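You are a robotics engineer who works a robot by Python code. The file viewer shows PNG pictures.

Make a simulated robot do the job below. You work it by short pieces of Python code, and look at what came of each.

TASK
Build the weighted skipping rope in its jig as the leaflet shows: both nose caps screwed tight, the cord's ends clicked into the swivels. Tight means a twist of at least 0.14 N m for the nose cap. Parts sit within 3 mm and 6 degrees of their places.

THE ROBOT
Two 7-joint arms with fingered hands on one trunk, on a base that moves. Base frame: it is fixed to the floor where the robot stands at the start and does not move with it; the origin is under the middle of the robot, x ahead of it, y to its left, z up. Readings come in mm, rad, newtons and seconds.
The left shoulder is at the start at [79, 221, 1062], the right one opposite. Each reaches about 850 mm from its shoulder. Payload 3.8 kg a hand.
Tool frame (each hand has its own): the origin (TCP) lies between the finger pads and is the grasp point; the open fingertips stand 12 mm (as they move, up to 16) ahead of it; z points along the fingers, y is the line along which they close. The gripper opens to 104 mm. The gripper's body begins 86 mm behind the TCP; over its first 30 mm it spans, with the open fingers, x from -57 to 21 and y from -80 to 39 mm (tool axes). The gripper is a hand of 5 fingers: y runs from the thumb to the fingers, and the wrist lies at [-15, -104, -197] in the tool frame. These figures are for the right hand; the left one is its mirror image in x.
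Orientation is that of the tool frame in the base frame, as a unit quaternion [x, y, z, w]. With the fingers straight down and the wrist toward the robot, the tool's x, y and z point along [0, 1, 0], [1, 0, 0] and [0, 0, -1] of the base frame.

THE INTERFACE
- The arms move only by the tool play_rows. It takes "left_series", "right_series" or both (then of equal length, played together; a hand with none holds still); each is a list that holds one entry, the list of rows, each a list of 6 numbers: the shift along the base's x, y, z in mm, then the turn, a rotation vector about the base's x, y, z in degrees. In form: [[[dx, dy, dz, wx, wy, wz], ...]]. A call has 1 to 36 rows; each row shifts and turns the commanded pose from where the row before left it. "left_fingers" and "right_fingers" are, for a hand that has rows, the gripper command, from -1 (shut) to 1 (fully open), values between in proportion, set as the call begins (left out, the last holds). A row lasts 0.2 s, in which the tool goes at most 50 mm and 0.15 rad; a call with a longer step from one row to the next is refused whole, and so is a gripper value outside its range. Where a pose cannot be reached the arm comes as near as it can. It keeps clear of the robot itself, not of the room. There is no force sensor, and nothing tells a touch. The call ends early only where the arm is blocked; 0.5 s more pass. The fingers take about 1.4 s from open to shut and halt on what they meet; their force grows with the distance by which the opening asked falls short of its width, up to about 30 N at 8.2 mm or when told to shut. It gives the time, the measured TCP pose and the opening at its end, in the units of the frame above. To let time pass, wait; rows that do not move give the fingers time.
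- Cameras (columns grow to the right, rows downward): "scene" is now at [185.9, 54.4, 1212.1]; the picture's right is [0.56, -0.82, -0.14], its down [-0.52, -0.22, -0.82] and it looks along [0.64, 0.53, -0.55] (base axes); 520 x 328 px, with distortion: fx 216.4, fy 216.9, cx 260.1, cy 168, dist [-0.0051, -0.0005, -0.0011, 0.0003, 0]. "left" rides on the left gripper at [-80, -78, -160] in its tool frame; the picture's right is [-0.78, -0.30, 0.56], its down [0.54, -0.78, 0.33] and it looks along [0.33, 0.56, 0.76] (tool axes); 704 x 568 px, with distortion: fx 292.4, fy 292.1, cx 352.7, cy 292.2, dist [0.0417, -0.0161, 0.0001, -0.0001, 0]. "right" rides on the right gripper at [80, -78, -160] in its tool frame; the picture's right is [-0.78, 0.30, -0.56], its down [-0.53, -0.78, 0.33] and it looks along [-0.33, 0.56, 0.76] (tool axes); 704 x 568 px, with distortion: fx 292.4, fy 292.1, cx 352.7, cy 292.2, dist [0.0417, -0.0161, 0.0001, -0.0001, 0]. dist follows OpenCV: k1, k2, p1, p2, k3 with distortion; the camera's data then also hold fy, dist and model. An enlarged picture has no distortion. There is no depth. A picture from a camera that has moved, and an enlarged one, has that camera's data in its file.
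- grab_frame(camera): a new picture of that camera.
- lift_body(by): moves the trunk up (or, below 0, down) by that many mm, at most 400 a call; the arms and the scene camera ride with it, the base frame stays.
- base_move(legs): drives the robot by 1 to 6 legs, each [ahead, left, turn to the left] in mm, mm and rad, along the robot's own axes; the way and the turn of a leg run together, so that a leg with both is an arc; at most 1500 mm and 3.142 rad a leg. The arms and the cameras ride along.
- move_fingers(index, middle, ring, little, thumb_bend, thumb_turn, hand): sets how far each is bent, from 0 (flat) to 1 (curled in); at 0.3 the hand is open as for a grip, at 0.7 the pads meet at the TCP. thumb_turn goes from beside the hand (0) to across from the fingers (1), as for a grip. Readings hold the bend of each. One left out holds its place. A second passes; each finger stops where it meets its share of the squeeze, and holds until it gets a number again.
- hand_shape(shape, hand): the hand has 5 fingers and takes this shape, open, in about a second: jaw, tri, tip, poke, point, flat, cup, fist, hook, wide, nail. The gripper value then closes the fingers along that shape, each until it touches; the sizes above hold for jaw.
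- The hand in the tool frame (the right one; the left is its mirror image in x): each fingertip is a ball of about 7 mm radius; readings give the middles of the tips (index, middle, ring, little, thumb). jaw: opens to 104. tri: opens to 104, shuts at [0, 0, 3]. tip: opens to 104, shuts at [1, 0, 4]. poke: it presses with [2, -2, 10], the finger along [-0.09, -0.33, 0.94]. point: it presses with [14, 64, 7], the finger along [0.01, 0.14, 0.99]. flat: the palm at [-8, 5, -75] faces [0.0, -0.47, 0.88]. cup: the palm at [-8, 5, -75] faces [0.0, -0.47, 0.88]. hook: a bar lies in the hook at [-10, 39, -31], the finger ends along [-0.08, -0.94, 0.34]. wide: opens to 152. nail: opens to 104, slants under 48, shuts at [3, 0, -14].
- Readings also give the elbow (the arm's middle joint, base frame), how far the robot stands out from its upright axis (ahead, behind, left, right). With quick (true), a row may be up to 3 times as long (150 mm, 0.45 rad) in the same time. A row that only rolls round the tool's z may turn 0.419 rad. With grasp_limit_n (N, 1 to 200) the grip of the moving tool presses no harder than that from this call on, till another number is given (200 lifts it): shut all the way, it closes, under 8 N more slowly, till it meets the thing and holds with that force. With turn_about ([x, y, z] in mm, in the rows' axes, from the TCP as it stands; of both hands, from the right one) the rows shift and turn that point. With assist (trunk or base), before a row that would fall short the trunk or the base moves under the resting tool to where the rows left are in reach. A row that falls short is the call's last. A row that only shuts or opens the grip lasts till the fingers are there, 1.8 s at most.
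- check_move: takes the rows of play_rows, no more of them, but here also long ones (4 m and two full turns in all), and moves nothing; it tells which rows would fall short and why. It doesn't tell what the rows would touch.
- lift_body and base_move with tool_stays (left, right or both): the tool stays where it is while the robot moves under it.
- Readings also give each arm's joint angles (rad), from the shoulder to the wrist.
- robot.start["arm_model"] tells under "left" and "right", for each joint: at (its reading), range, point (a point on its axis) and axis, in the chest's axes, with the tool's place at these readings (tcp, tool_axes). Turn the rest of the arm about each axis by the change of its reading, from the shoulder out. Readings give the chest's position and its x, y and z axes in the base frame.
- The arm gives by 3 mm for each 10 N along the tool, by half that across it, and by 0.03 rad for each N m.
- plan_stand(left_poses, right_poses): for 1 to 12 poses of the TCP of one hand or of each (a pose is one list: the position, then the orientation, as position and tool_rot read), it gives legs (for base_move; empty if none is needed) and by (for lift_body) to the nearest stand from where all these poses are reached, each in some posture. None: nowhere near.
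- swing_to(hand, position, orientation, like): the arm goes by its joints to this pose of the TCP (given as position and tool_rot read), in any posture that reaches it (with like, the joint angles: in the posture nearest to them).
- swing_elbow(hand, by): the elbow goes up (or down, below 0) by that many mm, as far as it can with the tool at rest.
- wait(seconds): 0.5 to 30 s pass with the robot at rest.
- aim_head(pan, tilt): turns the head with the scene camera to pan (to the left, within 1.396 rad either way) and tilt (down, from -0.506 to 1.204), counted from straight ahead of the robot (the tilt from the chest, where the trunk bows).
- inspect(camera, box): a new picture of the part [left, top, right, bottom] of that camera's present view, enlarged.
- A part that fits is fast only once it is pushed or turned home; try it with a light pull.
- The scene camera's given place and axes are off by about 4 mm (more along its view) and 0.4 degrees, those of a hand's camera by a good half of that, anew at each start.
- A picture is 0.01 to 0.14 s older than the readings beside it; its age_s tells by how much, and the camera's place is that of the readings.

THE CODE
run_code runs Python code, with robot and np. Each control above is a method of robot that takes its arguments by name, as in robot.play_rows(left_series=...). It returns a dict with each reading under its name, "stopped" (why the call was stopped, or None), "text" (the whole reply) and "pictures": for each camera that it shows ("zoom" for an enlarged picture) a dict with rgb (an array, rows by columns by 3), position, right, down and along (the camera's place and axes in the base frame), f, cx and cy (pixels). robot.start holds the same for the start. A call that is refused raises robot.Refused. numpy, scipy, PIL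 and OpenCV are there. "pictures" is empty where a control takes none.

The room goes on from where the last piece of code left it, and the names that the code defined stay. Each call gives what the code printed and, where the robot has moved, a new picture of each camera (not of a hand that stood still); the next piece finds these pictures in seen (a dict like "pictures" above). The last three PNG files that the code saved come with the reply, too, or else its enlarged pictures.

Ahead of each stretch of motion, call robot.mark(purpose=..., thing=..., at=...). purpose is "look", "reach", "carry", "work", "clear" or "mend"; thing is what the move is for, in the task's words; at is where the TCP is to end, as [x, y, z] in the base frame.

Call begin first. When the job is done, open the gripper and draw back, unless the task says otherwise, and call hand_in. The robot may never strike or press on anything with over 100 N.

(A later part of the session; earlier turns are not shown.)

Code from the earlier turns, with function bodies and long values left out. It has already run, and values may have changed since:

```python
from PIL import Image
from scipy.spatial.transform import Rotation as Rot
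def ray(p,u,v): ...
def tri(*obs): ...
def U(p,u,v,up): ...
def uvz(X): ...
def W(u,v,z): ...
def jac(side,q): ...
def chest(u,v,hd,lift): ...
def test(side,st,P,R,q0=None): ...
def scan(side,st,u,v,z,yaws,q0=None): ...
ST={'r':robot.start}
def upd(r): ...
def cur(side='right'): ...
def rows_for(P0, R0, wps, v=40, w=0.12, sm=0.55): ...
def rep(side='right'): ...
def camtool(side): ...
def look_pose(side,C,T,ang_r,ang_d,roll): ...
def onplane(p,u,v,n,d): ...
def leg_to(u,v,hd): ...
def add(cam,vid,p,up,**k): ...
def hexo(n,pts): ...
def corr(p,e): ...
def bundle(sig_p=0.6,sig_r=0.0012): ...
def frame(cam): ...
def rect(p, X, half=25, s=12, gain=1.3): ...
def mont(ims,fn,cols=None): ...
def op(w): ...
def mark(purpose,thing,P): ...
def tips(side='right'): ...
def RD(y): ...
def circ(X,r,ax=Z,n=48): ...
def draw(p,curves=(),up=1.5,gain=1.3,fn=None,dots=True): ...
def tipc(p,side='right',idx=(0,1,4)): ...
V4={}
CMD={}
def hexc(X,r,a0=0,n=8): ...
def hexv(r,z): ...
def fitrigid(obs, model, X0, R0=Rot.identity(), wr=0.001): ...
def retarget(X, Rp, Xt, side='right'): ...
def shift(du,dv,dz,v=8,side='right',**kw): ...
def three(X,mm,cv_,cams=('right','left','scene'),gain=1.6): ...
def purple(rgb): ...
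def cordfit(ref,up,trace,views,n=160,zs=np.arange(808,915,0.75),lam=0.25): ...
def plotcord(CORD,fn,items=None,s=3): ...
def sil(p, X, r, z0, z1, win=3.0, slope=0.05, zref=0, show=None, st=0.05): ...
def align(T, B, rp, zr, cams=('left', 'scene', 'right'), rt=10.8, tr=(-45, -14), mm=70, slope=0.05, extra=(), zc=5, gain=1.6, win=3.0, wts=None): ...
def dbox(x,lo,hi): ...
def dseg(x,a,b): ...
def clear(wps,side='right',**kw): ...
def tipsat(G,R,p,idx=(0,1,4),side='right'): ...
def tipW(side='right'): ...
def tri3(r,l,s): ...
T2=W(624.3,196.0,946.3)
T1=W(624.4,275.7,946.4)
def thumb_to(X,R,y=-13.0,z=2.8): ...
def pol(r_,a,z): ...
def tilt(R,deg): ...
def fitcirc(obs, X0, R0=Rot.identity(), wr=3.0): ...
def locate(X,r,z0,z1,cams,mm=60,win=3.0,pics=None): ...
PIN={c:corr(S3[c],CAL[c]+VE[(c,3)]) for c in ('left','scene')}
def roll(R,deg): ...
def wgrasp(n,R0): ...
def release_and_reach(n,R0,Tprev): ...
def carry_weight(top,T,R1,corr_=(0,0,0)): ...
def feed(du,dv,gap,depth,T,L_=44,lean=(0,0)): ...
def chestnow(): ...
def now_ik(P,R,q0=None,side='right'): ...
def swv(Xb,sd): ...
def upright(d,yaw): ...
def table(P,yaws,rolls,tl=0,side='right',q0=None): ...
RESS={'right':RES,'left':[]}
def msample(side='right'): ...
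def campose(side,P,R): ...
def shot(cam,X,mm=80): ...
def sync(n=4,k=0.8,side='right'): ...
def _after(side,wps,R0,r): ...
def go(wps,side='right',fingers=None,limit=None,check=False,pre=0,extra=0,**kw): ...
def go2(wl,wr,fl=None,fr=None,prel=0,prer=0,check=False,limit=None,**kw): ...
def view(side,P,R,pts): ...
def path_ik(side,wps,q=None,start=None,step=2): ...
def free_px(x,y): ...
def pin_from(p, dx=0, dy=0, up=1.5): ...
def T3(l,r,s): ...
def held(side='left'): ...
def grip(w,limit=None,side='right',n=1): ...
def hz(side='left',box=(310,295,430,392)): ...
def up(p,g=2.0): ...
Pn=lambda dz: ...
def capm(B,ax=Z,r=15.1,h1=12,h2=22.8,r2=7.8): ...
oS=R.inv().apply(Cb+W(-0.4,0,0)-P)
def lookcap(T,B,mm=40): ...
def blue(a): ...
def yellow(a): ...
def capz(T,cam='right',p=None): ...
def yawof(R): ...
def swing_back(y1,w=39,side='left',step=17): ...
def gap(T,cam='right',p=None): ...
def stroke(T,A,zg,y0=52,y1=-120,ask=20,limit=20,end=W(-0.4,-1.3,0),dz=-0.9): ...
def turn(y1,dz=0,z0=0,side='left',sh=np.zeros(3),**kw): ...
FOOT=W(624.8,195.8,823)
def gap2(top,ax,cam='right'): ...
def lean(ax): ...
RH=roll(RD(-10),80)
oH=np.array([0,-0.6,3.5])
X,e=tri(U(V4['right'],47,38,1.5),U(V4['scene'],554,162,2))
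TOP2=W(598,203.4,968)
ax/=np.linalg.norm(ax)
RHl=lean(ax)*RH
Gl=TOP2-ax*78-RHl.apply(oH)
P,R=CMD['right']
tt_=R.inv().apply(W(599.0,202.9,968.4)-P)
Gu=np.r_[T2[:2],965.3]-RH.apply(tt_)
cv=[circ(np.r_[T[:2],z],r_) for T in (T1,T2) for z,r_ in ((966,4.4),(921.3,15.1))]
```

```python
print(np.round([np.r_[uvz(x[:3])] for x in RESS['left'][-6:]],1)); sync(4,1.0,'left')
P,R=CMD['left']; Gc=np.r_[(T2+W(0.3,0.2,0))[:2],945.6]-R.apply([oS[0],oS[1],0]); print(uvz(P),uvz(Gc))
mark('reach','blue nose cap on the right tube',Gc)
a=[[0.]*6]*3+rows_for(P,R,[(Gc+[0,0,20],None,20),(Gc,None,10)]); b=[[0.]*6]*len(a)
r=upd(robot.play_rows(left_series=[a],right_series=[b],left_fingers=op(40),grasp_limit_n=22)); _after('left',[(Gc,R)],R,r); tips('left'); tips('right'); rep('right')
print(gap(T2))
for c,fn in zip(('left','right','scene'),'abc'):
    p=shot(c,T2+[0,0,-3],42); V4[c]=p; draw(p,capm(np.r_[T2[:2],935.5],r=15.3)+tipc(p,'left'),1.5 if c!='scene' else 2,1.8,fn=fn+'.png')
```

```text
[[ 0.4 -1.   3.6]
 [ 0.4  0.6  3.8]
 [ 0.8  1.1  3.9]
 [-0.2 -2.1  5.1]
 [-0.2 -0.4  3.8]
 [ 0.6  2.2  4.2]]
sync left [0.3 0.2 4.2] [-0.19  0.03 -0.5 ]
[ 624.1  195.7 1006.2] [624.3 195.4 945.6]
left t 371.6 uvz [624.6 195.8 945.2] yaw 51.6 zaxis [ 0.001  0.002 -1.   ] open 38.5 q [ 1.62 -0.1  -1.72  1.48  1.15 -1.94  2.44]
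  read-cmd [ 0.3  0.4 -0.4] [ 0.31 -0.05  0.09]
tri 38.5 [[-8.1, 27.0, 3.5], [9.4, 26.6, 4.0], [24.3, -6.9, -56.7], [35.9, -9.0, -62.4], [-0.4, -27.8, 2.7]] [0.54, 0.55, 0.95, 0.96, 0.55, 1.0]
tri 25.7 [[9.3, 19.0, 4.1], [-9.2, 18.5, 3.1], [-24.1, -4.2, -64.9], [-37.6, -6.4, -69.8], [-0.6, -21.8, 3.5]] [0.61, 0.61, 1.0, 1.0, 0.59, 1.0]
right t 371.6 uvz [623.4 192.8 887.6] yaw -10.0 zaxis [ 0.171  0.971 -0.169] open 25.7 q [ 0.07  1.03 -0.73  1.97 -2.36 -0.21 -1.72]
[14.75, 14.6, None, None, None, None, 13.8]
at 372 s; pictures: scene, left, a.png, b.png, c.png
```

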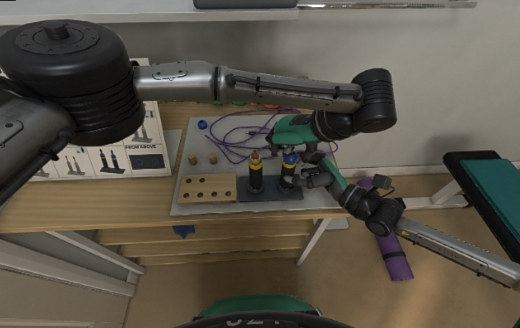

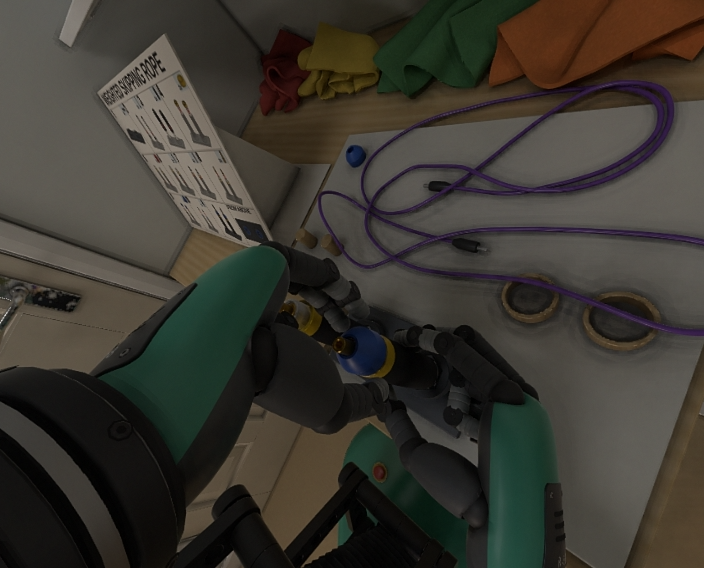

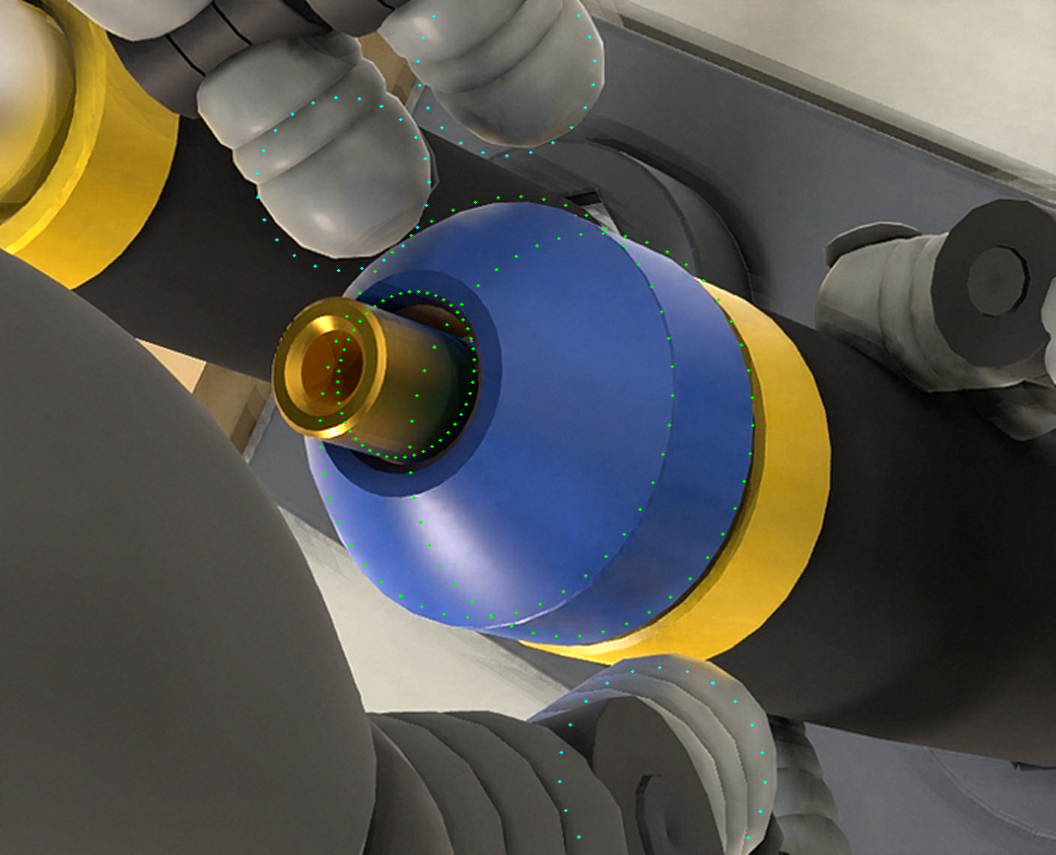

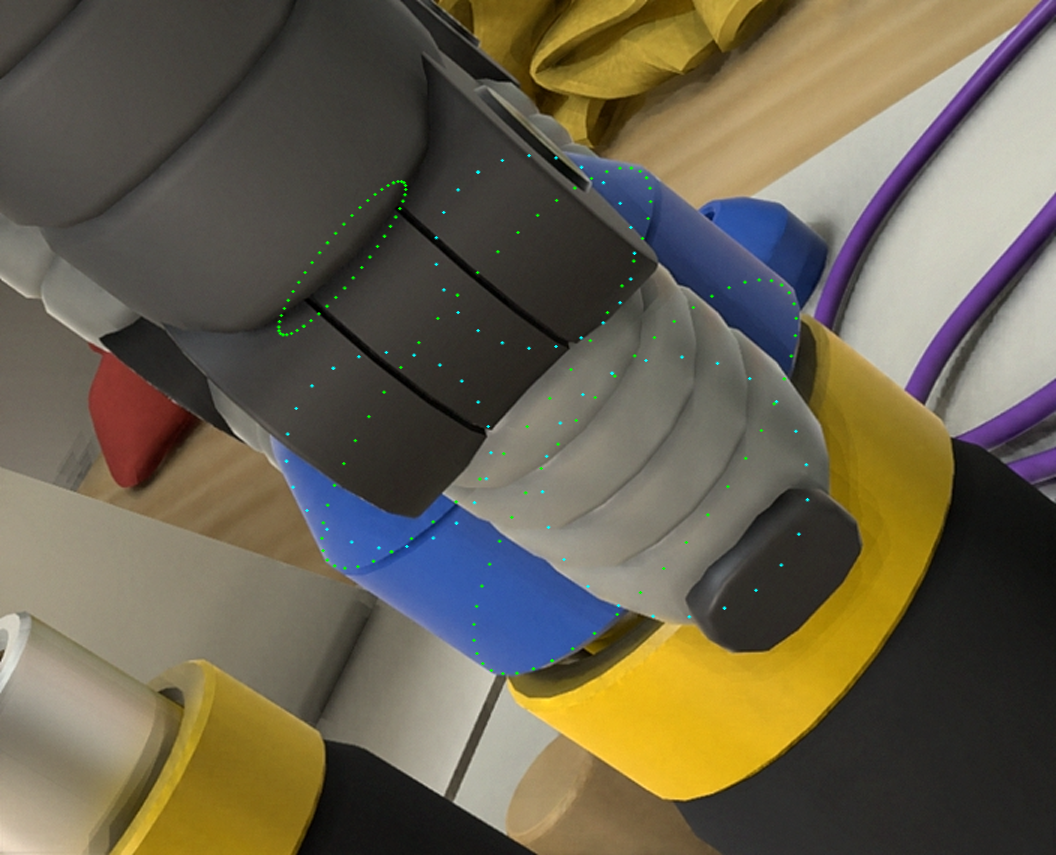

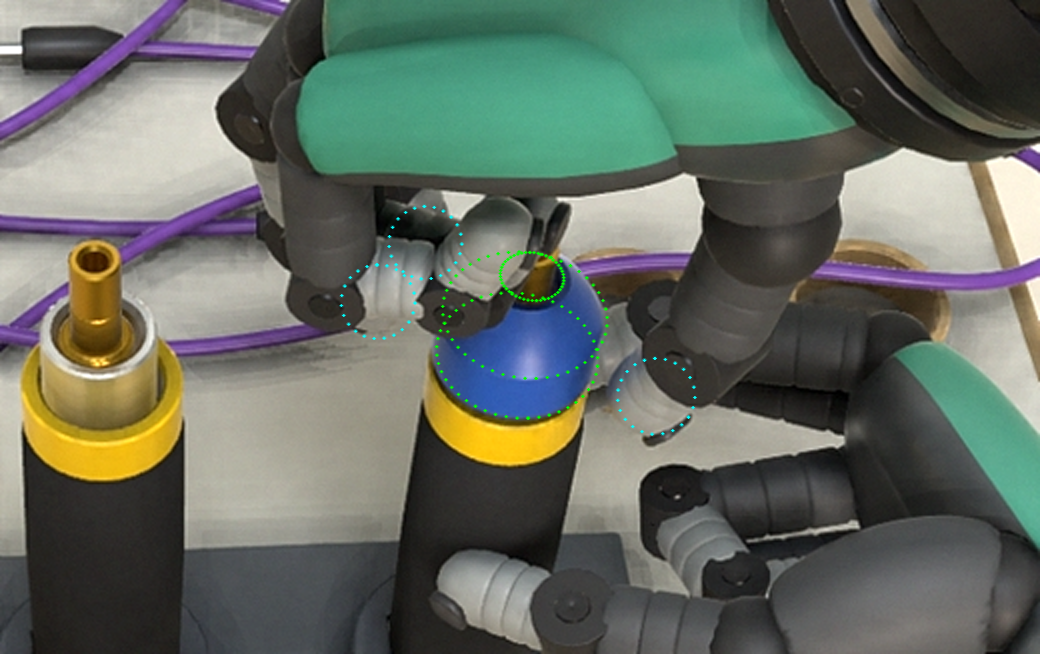

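```python
PIN['right']={k:V4['right'][k] for k in ('position','right','down','along')}
mark('work','blue nose cap on the right tube',Gc)
grip(20,limit=22,side='left'); pa=hz('left',(315,305,415,400)); Image.fromarray(up(pa,1.8)).save('a.png')
turn(-10,dz=-0.2,sh=W(-0.1,-0.3,0)); tips('right'); rep('right')
pb=hz('left',(315,305,415,400)); Image.fromarray(up(pb,1.8)).save('b.png'); print(gap(T2))
```

```text
left t 373.7 uvz [625.2 195.3 945. ] yaw 51.7 zaxis [ 0.  0. -1.] open 25.4 q [ 1.62 -0.1  -1.72  1.48  1.15 -1.94  2.45]
tri 25.4 [[-9.1, 18.2, 3.4], [9.1, 18.2, 3.5], [25.1, -5.2, -65.0], [37.4, -6.2, -70.2], [0.5, -18.8, 2.1]] [0.62, 0.61, 1.0, 1.0, 0.6, 1.0]
left t 376.0 uvz [624.2 193.4 946.7] yaw -10.0 zaxis [ 0.008 -0.004 -1.   ] open 20.9 q [ 1.7   0.25 -1.78  1.93  0.87 -1.38  1.65]
  read-cmd [ 0.5 -2.4  1.3] [-0.08 -0.67  0.  ]
tri 20.9 [[-9.3, 12.1, 2.7], [8.2, 19.2, 2.4], [24.2, -5.2, -65.8], [36.3, -6.1, -71.2], [-3.4, -14.9, 1.9]] [0.67, 0.61, 1.0, 1.0, 0.62, 1.0]
tri 25.5 [[9.0, 19.5, 3.5], [-8.2, 19.8, 3.6], [-24.1, -4.2, -64.9], [-37.6, -6.4, -69.8], [-0.6, -21.8, 3.5]] [0.61, 0.61, 1.0, 1.0, 0.59, 1.0]
right t 376.0 uvz [623.6 196.7 889. ] yaw -9.9 zaxis [ 0.17   0.971 -0.168] open 25.5 q [ 0.07  1.02 -0.72  1.98 -2.36 -0.2  -1.73]
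[None, None, None, 14.6, 14.75, 15.0, None]
at 376 s; pictures: scene, right, left, a.png, b.png, c.png
```

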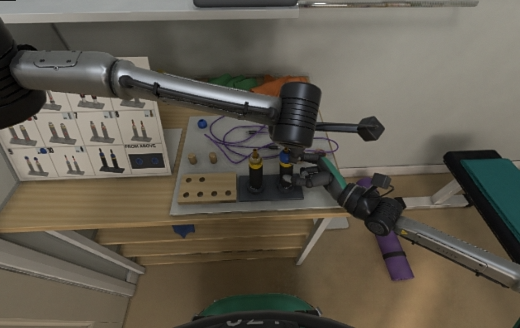

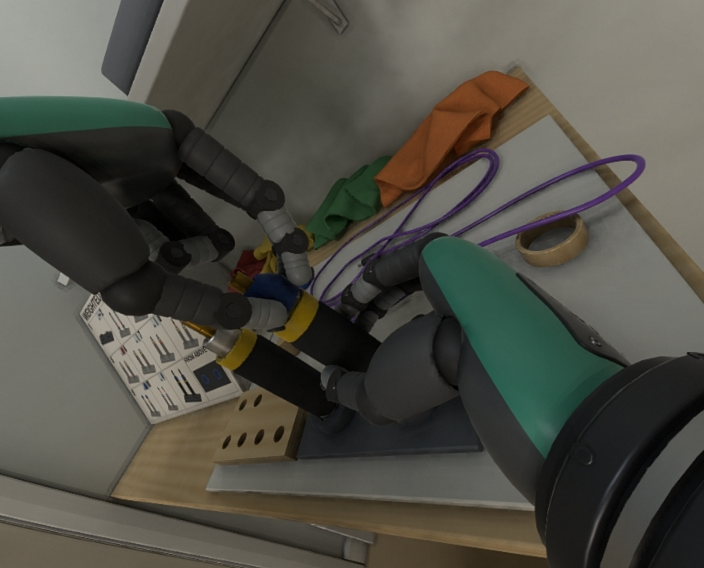

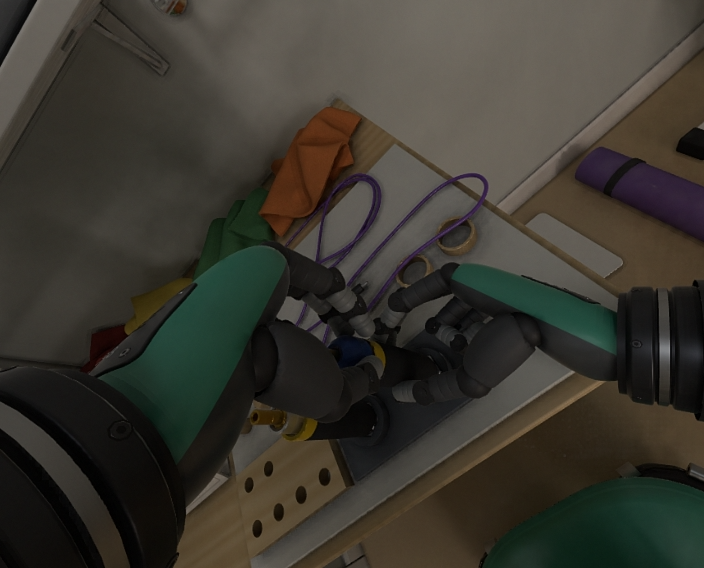

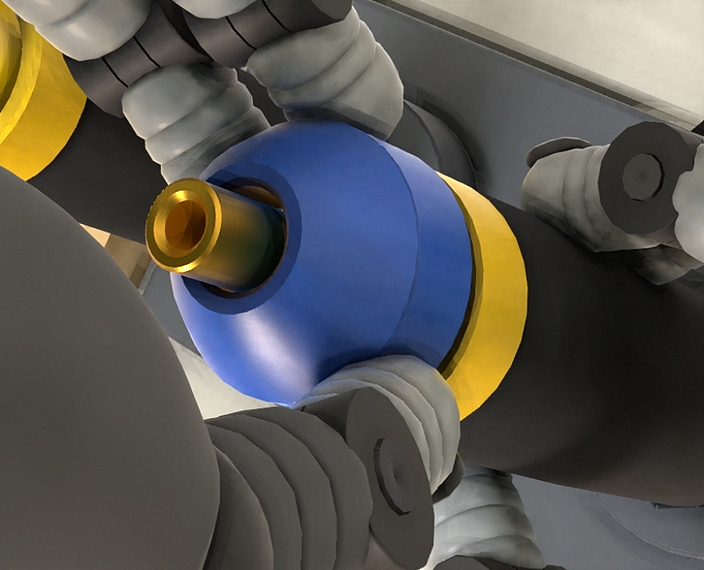

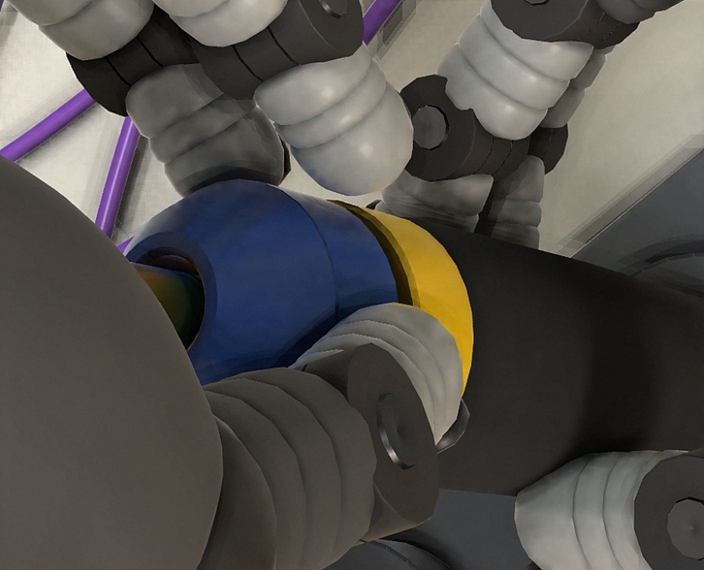

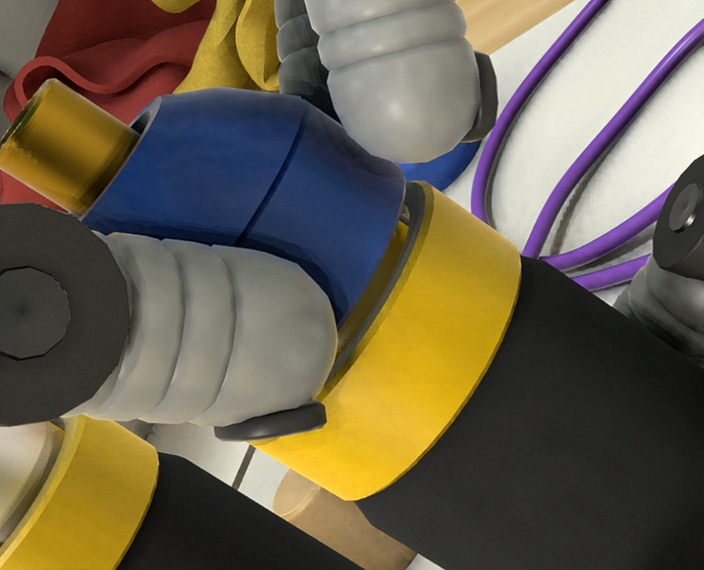

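```python
P,R=CMD['left']; mark('clear','blue nose cap on the right tube',P+[0,0,60])
go([(P+[0,0,14],None,14),(P+[0,0,62],None,30)],side='left',fingers=op(44),pre=4); rep('right'); tips('right')
PIN.pop('right',None)
print(gap(T2))
cv=[circ(np.r_[T[:2],z],r_) for T in (T1,T2) for z,r_ in ((966,4.4),(921.3,15.1))]
three(T2+W(0,25,-45),110,cv,cams=('right','left','scene'))
```

```text
left t 379.7 uvz [ 623.1  195.7 1008.3] yaw -9.9 zaxis [-0.002 -0.001 -1.   ] open 45.1 q [ 1.78  0.27 -1.68  1.95  1.   -1.44  1.58]
  read-cmd [-0.6 -0.1  0.9] [-0.01 -0.1   0.08]
right t 379.7 uvz [623.5 193.3 887.9] yaw -10.0 zaxis [ 0.171  0.97  -0.173] open 26.0 q [ 0.07  1.03 -0.73  1.97 -2.36 -0.21 -1.72]
tri 26.0 [[9.0, 19.5, 3.5], [-8.3, 19.6, 3.8], [-24.1, -4.2, -64.9], [-37.6, -6.4, -69.8], [-0.6, -21.8, 3.5]] [0.61, 0.61, 1.0, 1.0, 0.58, 1.0]
[14.35, 14.35, 14.35, 14.35, 14.35, 14.4, 14.4]
at 380 s; pictures: scene, right, left, a.png, b.png, c.png
```

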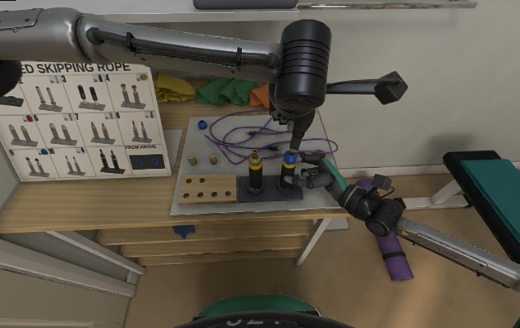

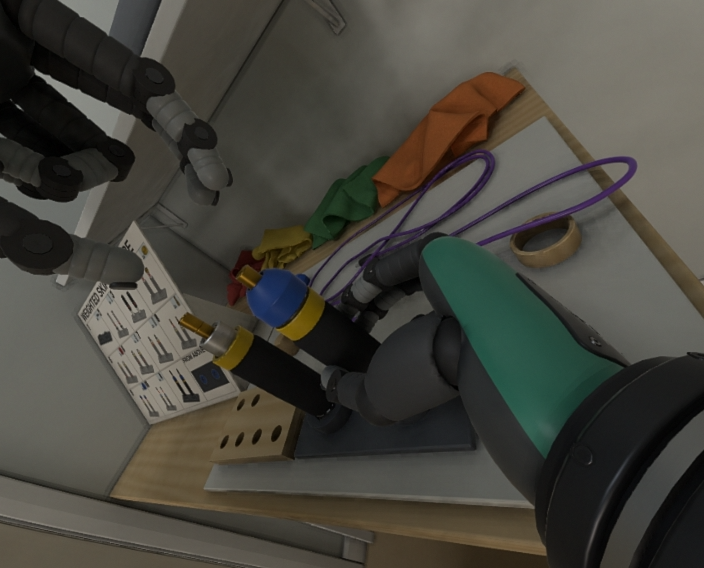

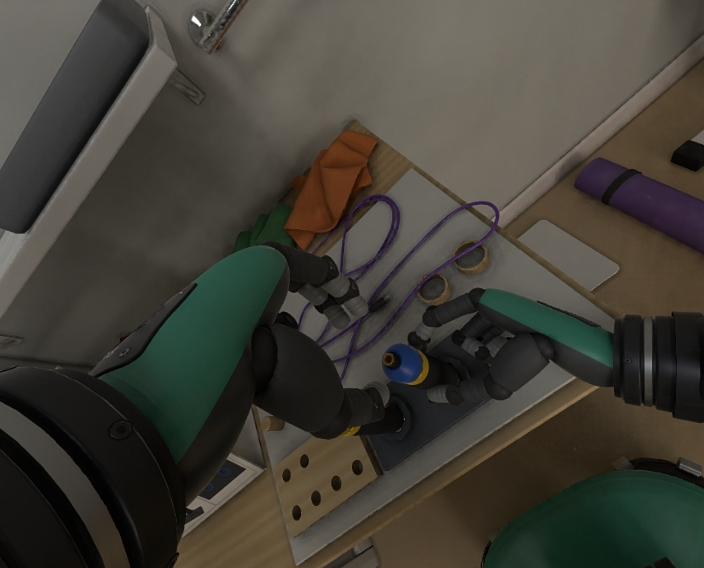

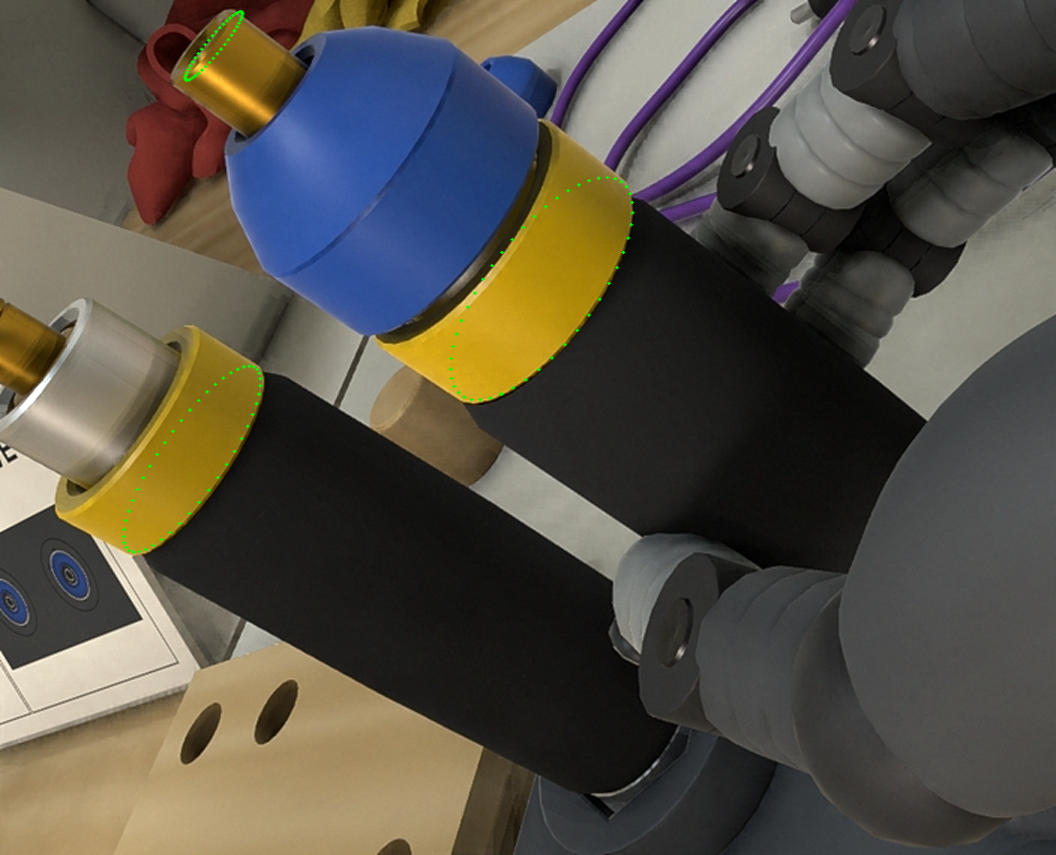

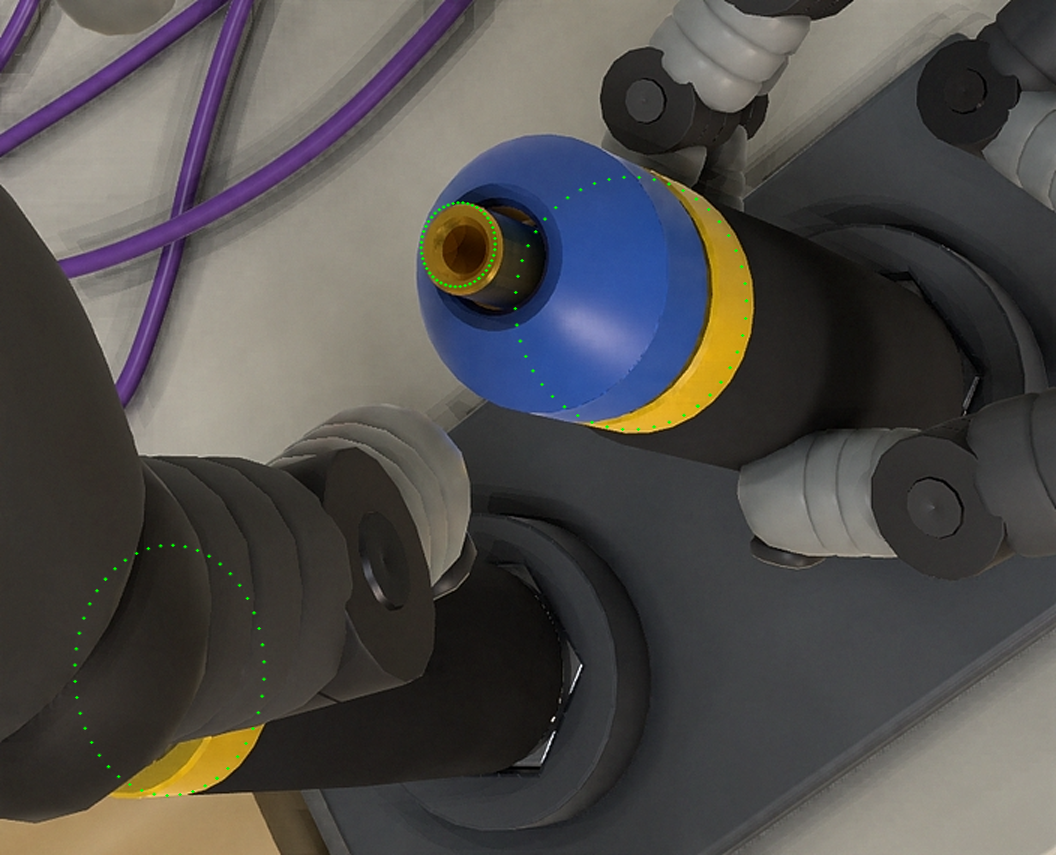

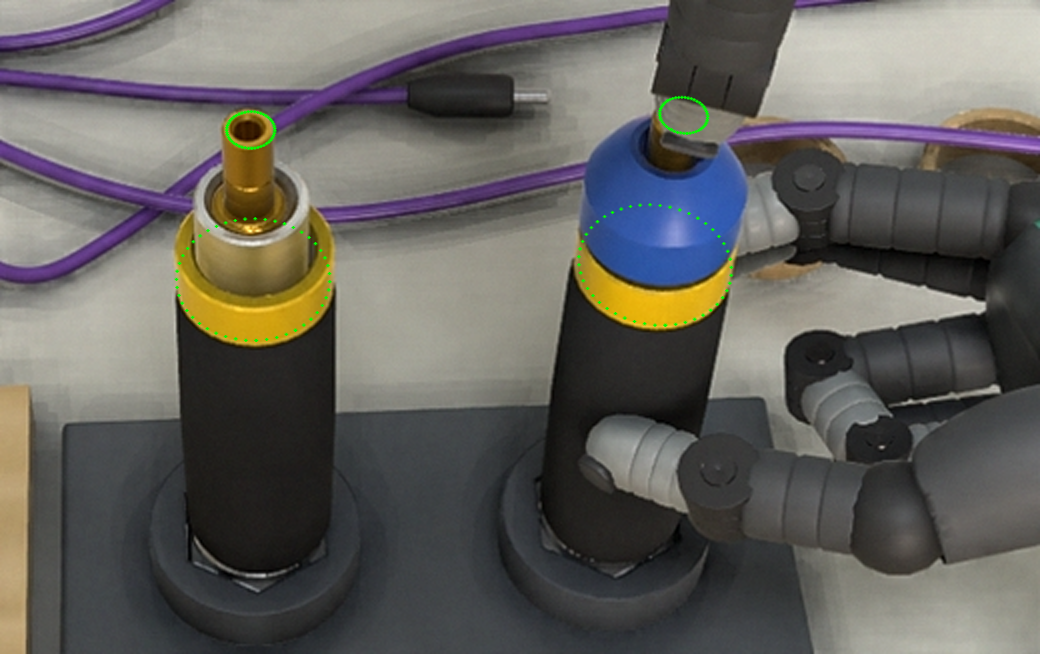

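```python
def table2(P,yaws,rolls,side='right',R0=None):
    P0,R0=CMD[side]; q00=np.array(ST['r'][side+'_joint angles'])
    print('roll\\yaw',' '.join('%5d'%y for y in yaws))
    for rl in rolls:
        o=[]
        for y in yaws:
            q=q00; R1=roll(RD(y),rl); dv=(R1*R0.inv()).as_rotvec()
            for f in (0.2,0.4,0.6,0.8,1): q,m,_=now_ik(P0+(P-P0)*f,Rot.from_rotvec(dv*f)*R0,q,side)
            o.append('%5.2f'%m if m>-0.005 else '    -')
        print('%7d '%rl,' '.join(o))
table2(W(624,276,885),[-50,-60,-70,-80,-90],[50,60,70,80,90])
C1=W(878.2,444.3,808.8)
for c,fn in zip(('left','scene'),'ac'):
    p=shot(c,C1+[0,0,10],60); V4[c]=p; draw(p,capm(C1,r=15.3),1.5 if c!='scene' else 2,1.8,fn=fn+'.png')
```

```text
roll\yaw   -50   -60   -70   -80   -90
     50      -     -     -     -     -
     60      -     -     -     -     -
     70      -     -     -     -     -
     80   0.01     -     -     -     -
     90   0.30  0.17  0.07  0.00     -
at 380 s; pictures: a.png, c.png
```

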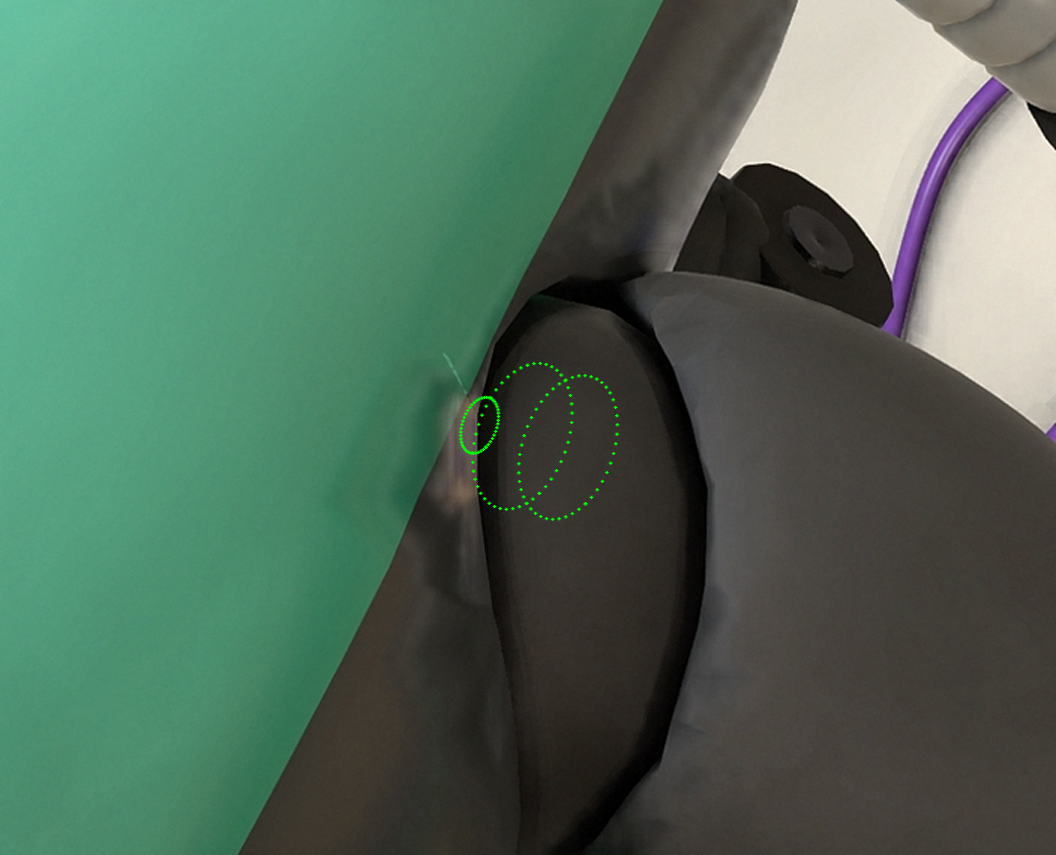

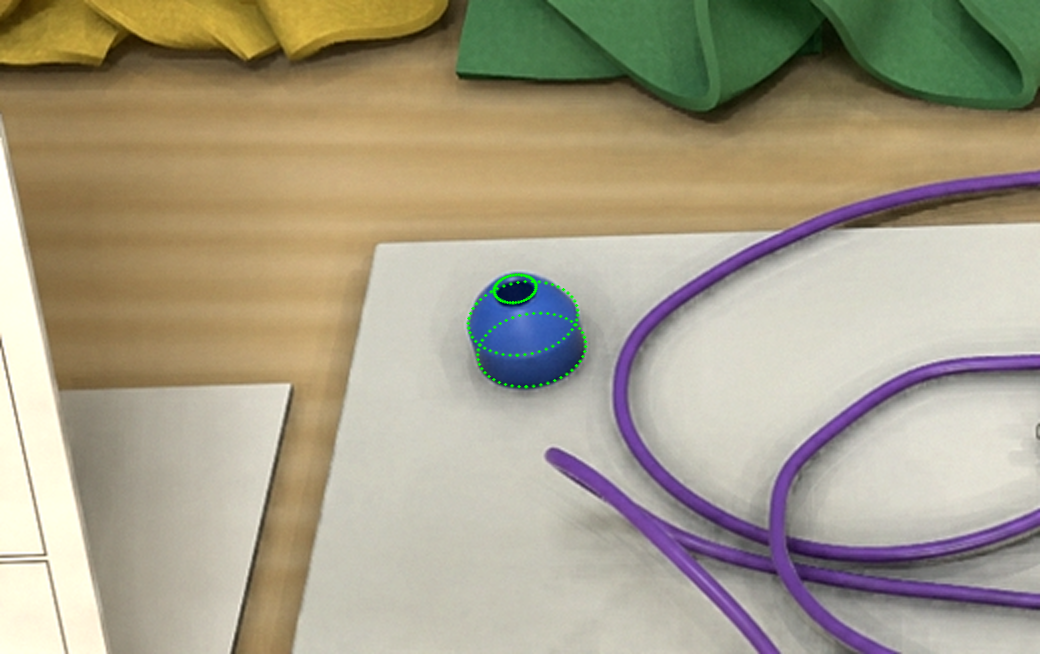

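```python
R20=RD(20); GC1=C1+[0,0,8.9]-R20.apply([0.2,1.2,3.8]); print(uvz(GC1))
wl=[(W(700,290,1000),RD(5)),(W(830,410,935),R20),(GC1+[0,0,60],R20,25)]
clear(wl+[(GC1,R20)],side='left'); q,mm,m,ps=path_ik('left',wl+[(GC1,R20)]); print(q.round(2),mm,m,ps)
Pr,Rr=CMD['right']; wr=[(Pr-Rr.apply([0,0,58]),None,18)]
go2(wl,wr,prer=4,check=True)
```

```text
[877.1 443.7 821.5]
clearance {'shelf': 56, 'tray': 74, 'leaflet': 29, 'handles': 46, 'other': 116, 'mat': 36}
[ 1.32  0.38 -1.57  0.99  0.73 -1.01  1.26] 0.5735625803855993 0.780622325566656 [array([ 237.7,  440. , 1206.3]), array([ 238.3,  509.1, 1206.4]), array([ 315.3,  540.9, 1179.5]), array([ 505.3,  587.6, 1113. ]), array([ 602.2,  551. , 1079.1]), array([ 773.8,  422. , 1018.7]), array([804.9, 433.3, 974.8])]
13 rows: every row is in reach
at 380 s; pictures: scene
```

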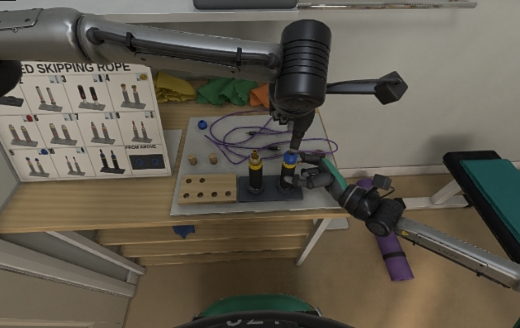

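```python
mark('reach','second blue nose cap',GC1+[0,0,60])
go2(wl,wr,fl=op(37),fr=op(48),prer=4); tips('left')
for c,fn in zip(('left','right','scene'),'abc'):
    p=shot(c,C1+[0,0,15],55); V4[c]=p; draw(p,capm(C1,r=15.3)+tipc(p,'left'),1.5 if c!='scene' else 2,1.8,fn=fn+'.png')
```

```text
left t 383.1 uvz [877.5 444.6 883.7] yaw 20.3 zaxis [ 0.004 -0.001 -1.   ] open 36.0 q [ 1.55  0.44 -1.79  1.13  0.94 -1.04  1.33]
  read-cmd [0.4 0.9 2.2] [-0.01 -0.26  0.28]
right t 383.1 uvz [612.4 136.9 897.2] yaw -10.0 zaxis [ 0.171  0.97  -0.173] open 47.7 q [ 0.06  1.24 -0.75  1.98 -2.35 -0.37 -1.6 ]
  read-cmd [-0.9  0.1 -0.6] [ 0.02 -0.08 -0.  ]
tri 36.0 [[-8.7, 26.0, 4.7], [9.1, 24.1, 4.2], [25.1, -7.5, -54.9], [36.7, -8.4, -61.6], [-0.3, -26.3, 3.4]] [0.55, 0.56, 0.95, 0.96, 0.56, 1.0]
at 383 s; pictures: scene, right, left, a.png, b.png, c.png
```

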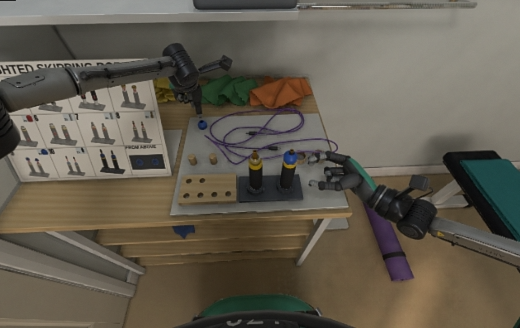

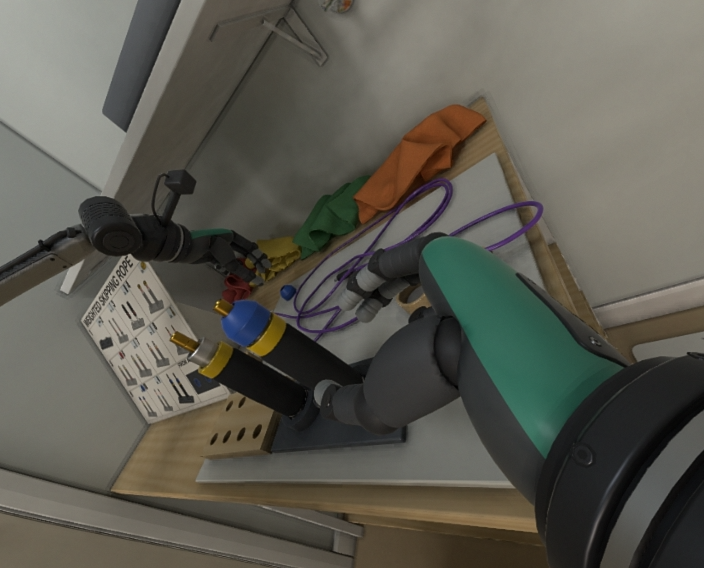

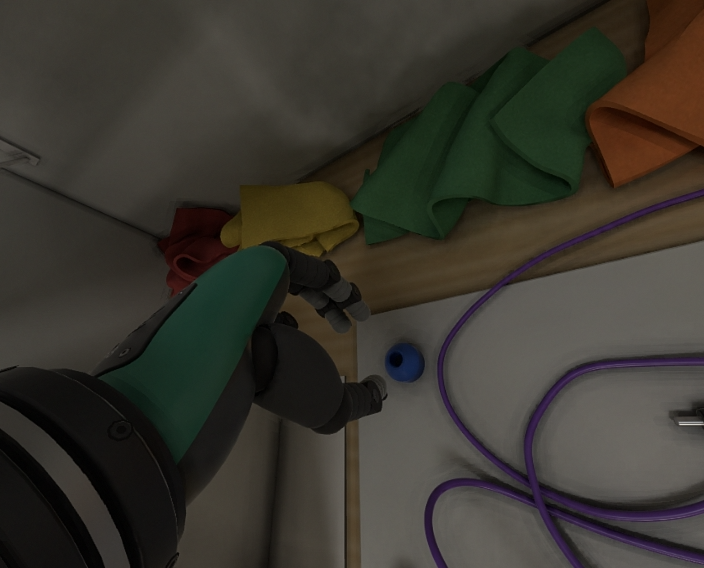

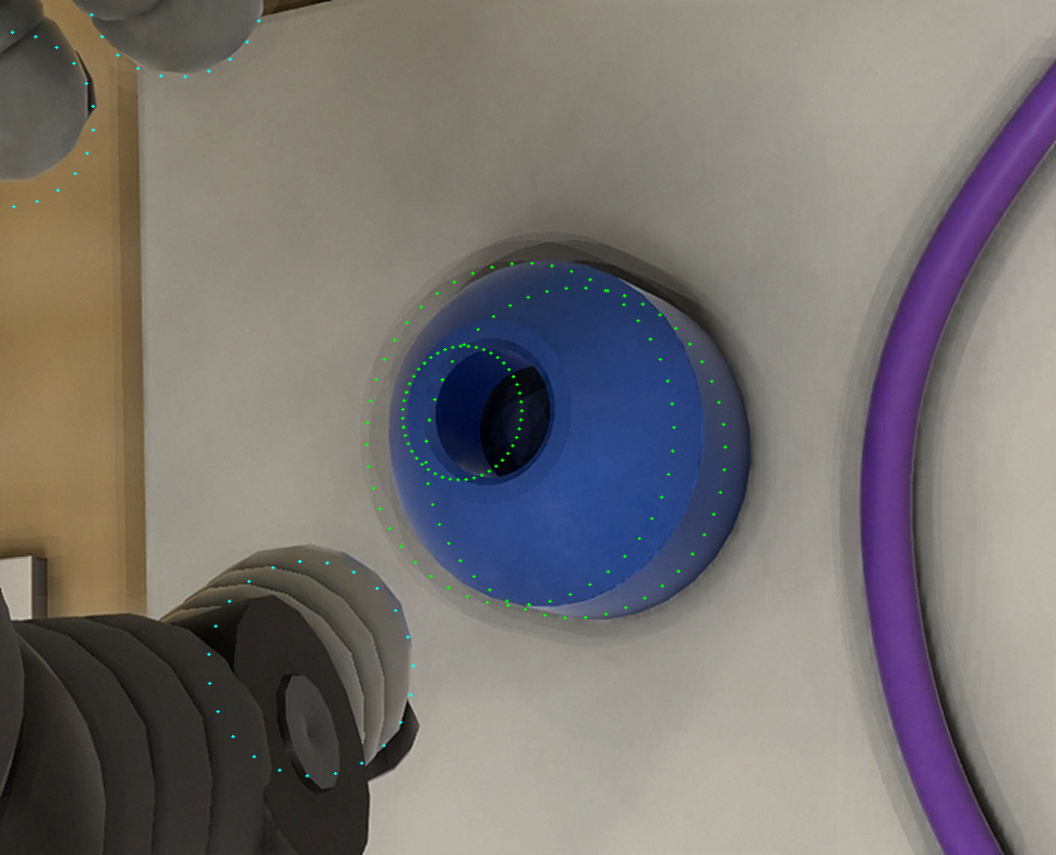

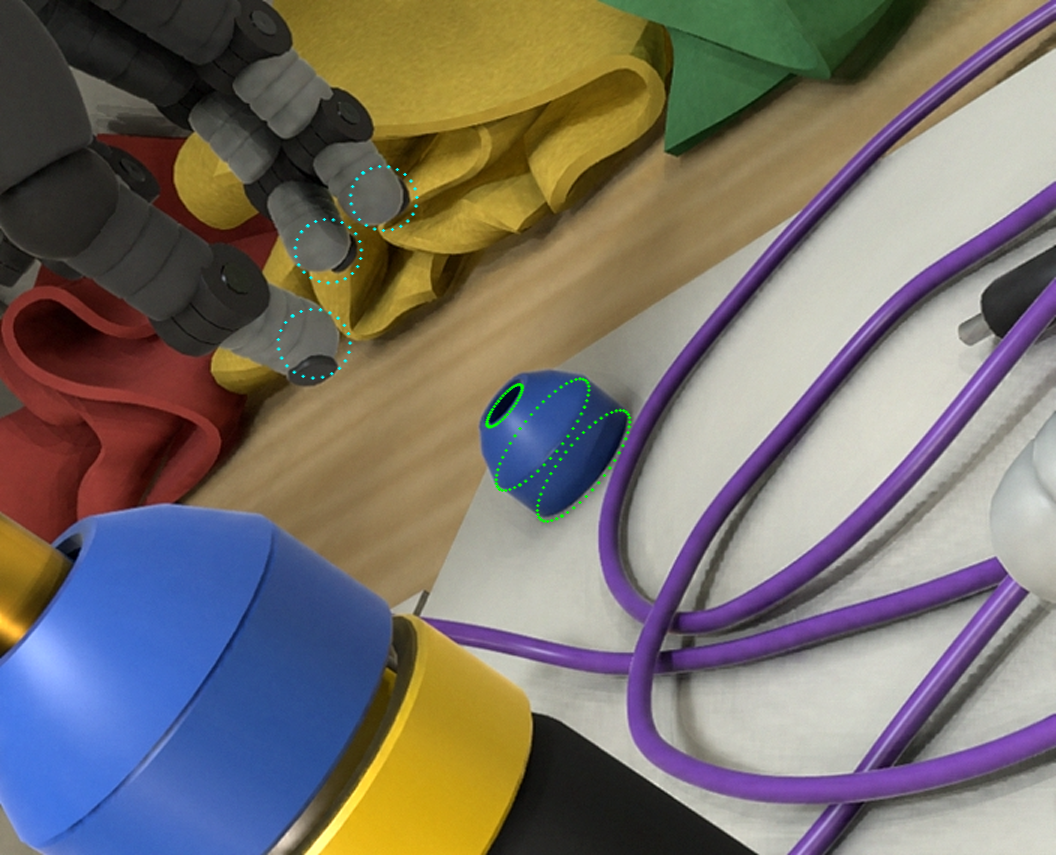

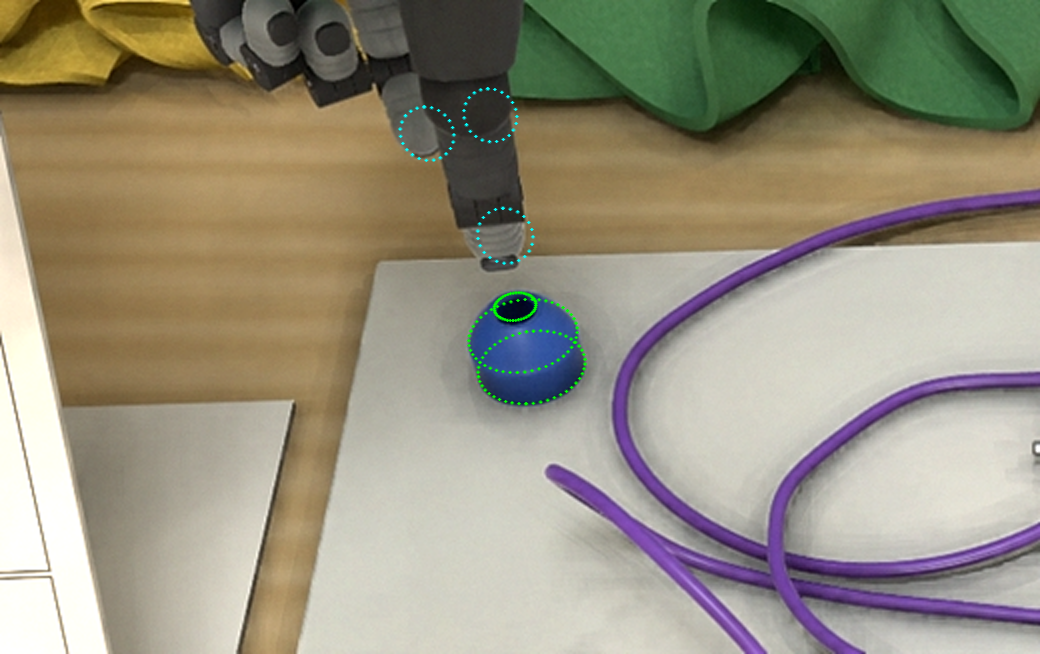

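```python
o,d=ray(*U(V4['left'],494,411,1.5)); X=o+d*((830.3-o[2])/d[2]); print(uvz(X))
Cb=X-[0,0,22.8]; GC1=Cb+[0,0,8.9]-R20.apply([0.2,0.8,3.8]); print(uvz(GC1))
mark('reach','second blue nose cap',GC1)
go([(GC1+[0,0,25],None,25),(GC1,None,10)],side='left'); grip(21,limit=14,side='left')
for c,fn in zip(('left','right','scene'),'abc'):
    p=shot(c,C1+[0,0,12],45); V4[c]=p; draw(p,capm(Cb if c=='left' else C1,r=15.3)+tipc(p,'left'),1.5 if c!='scene' else 2,1.8,fn=fn+'.png')
```

```text
[878.2 441.7 830.3]
[877.5 441.3 820.2]
left t 384.8 uvz [877.3 440.9 821.1] yaw 20.1 zaxis [ 0.007 -0.001 -1.   ] open 37.5 q [ 1.45  0.36 -1.83  0.99  0.9  -0.93  1.36]
  read-cmd [-0.2 -0.4  0.9] [ 0.04 -0.41  0.13]
left t 386.3 uvz [877.  440.7 820.9] yaw 20.2 zaxis [ 0.004 -0.001 -1.   ] open 25.5 q [ 1.45  0.36 -1.84  0.99  0.9  -0.93  1.36]
tri 25.5 [[-8.2, 16.7, 2.8], [8.5, 18.0, 3.8], [24.8, -6.9, -60.6], [36.5, -7.8, -66.2], [-0.2, -21.3, 2.4]] [0.63, 0.62, 0.98, 0.99, 0.59, 1.0]
at 386 s; pictures: scene, left, a.png, b.png, c.png
```

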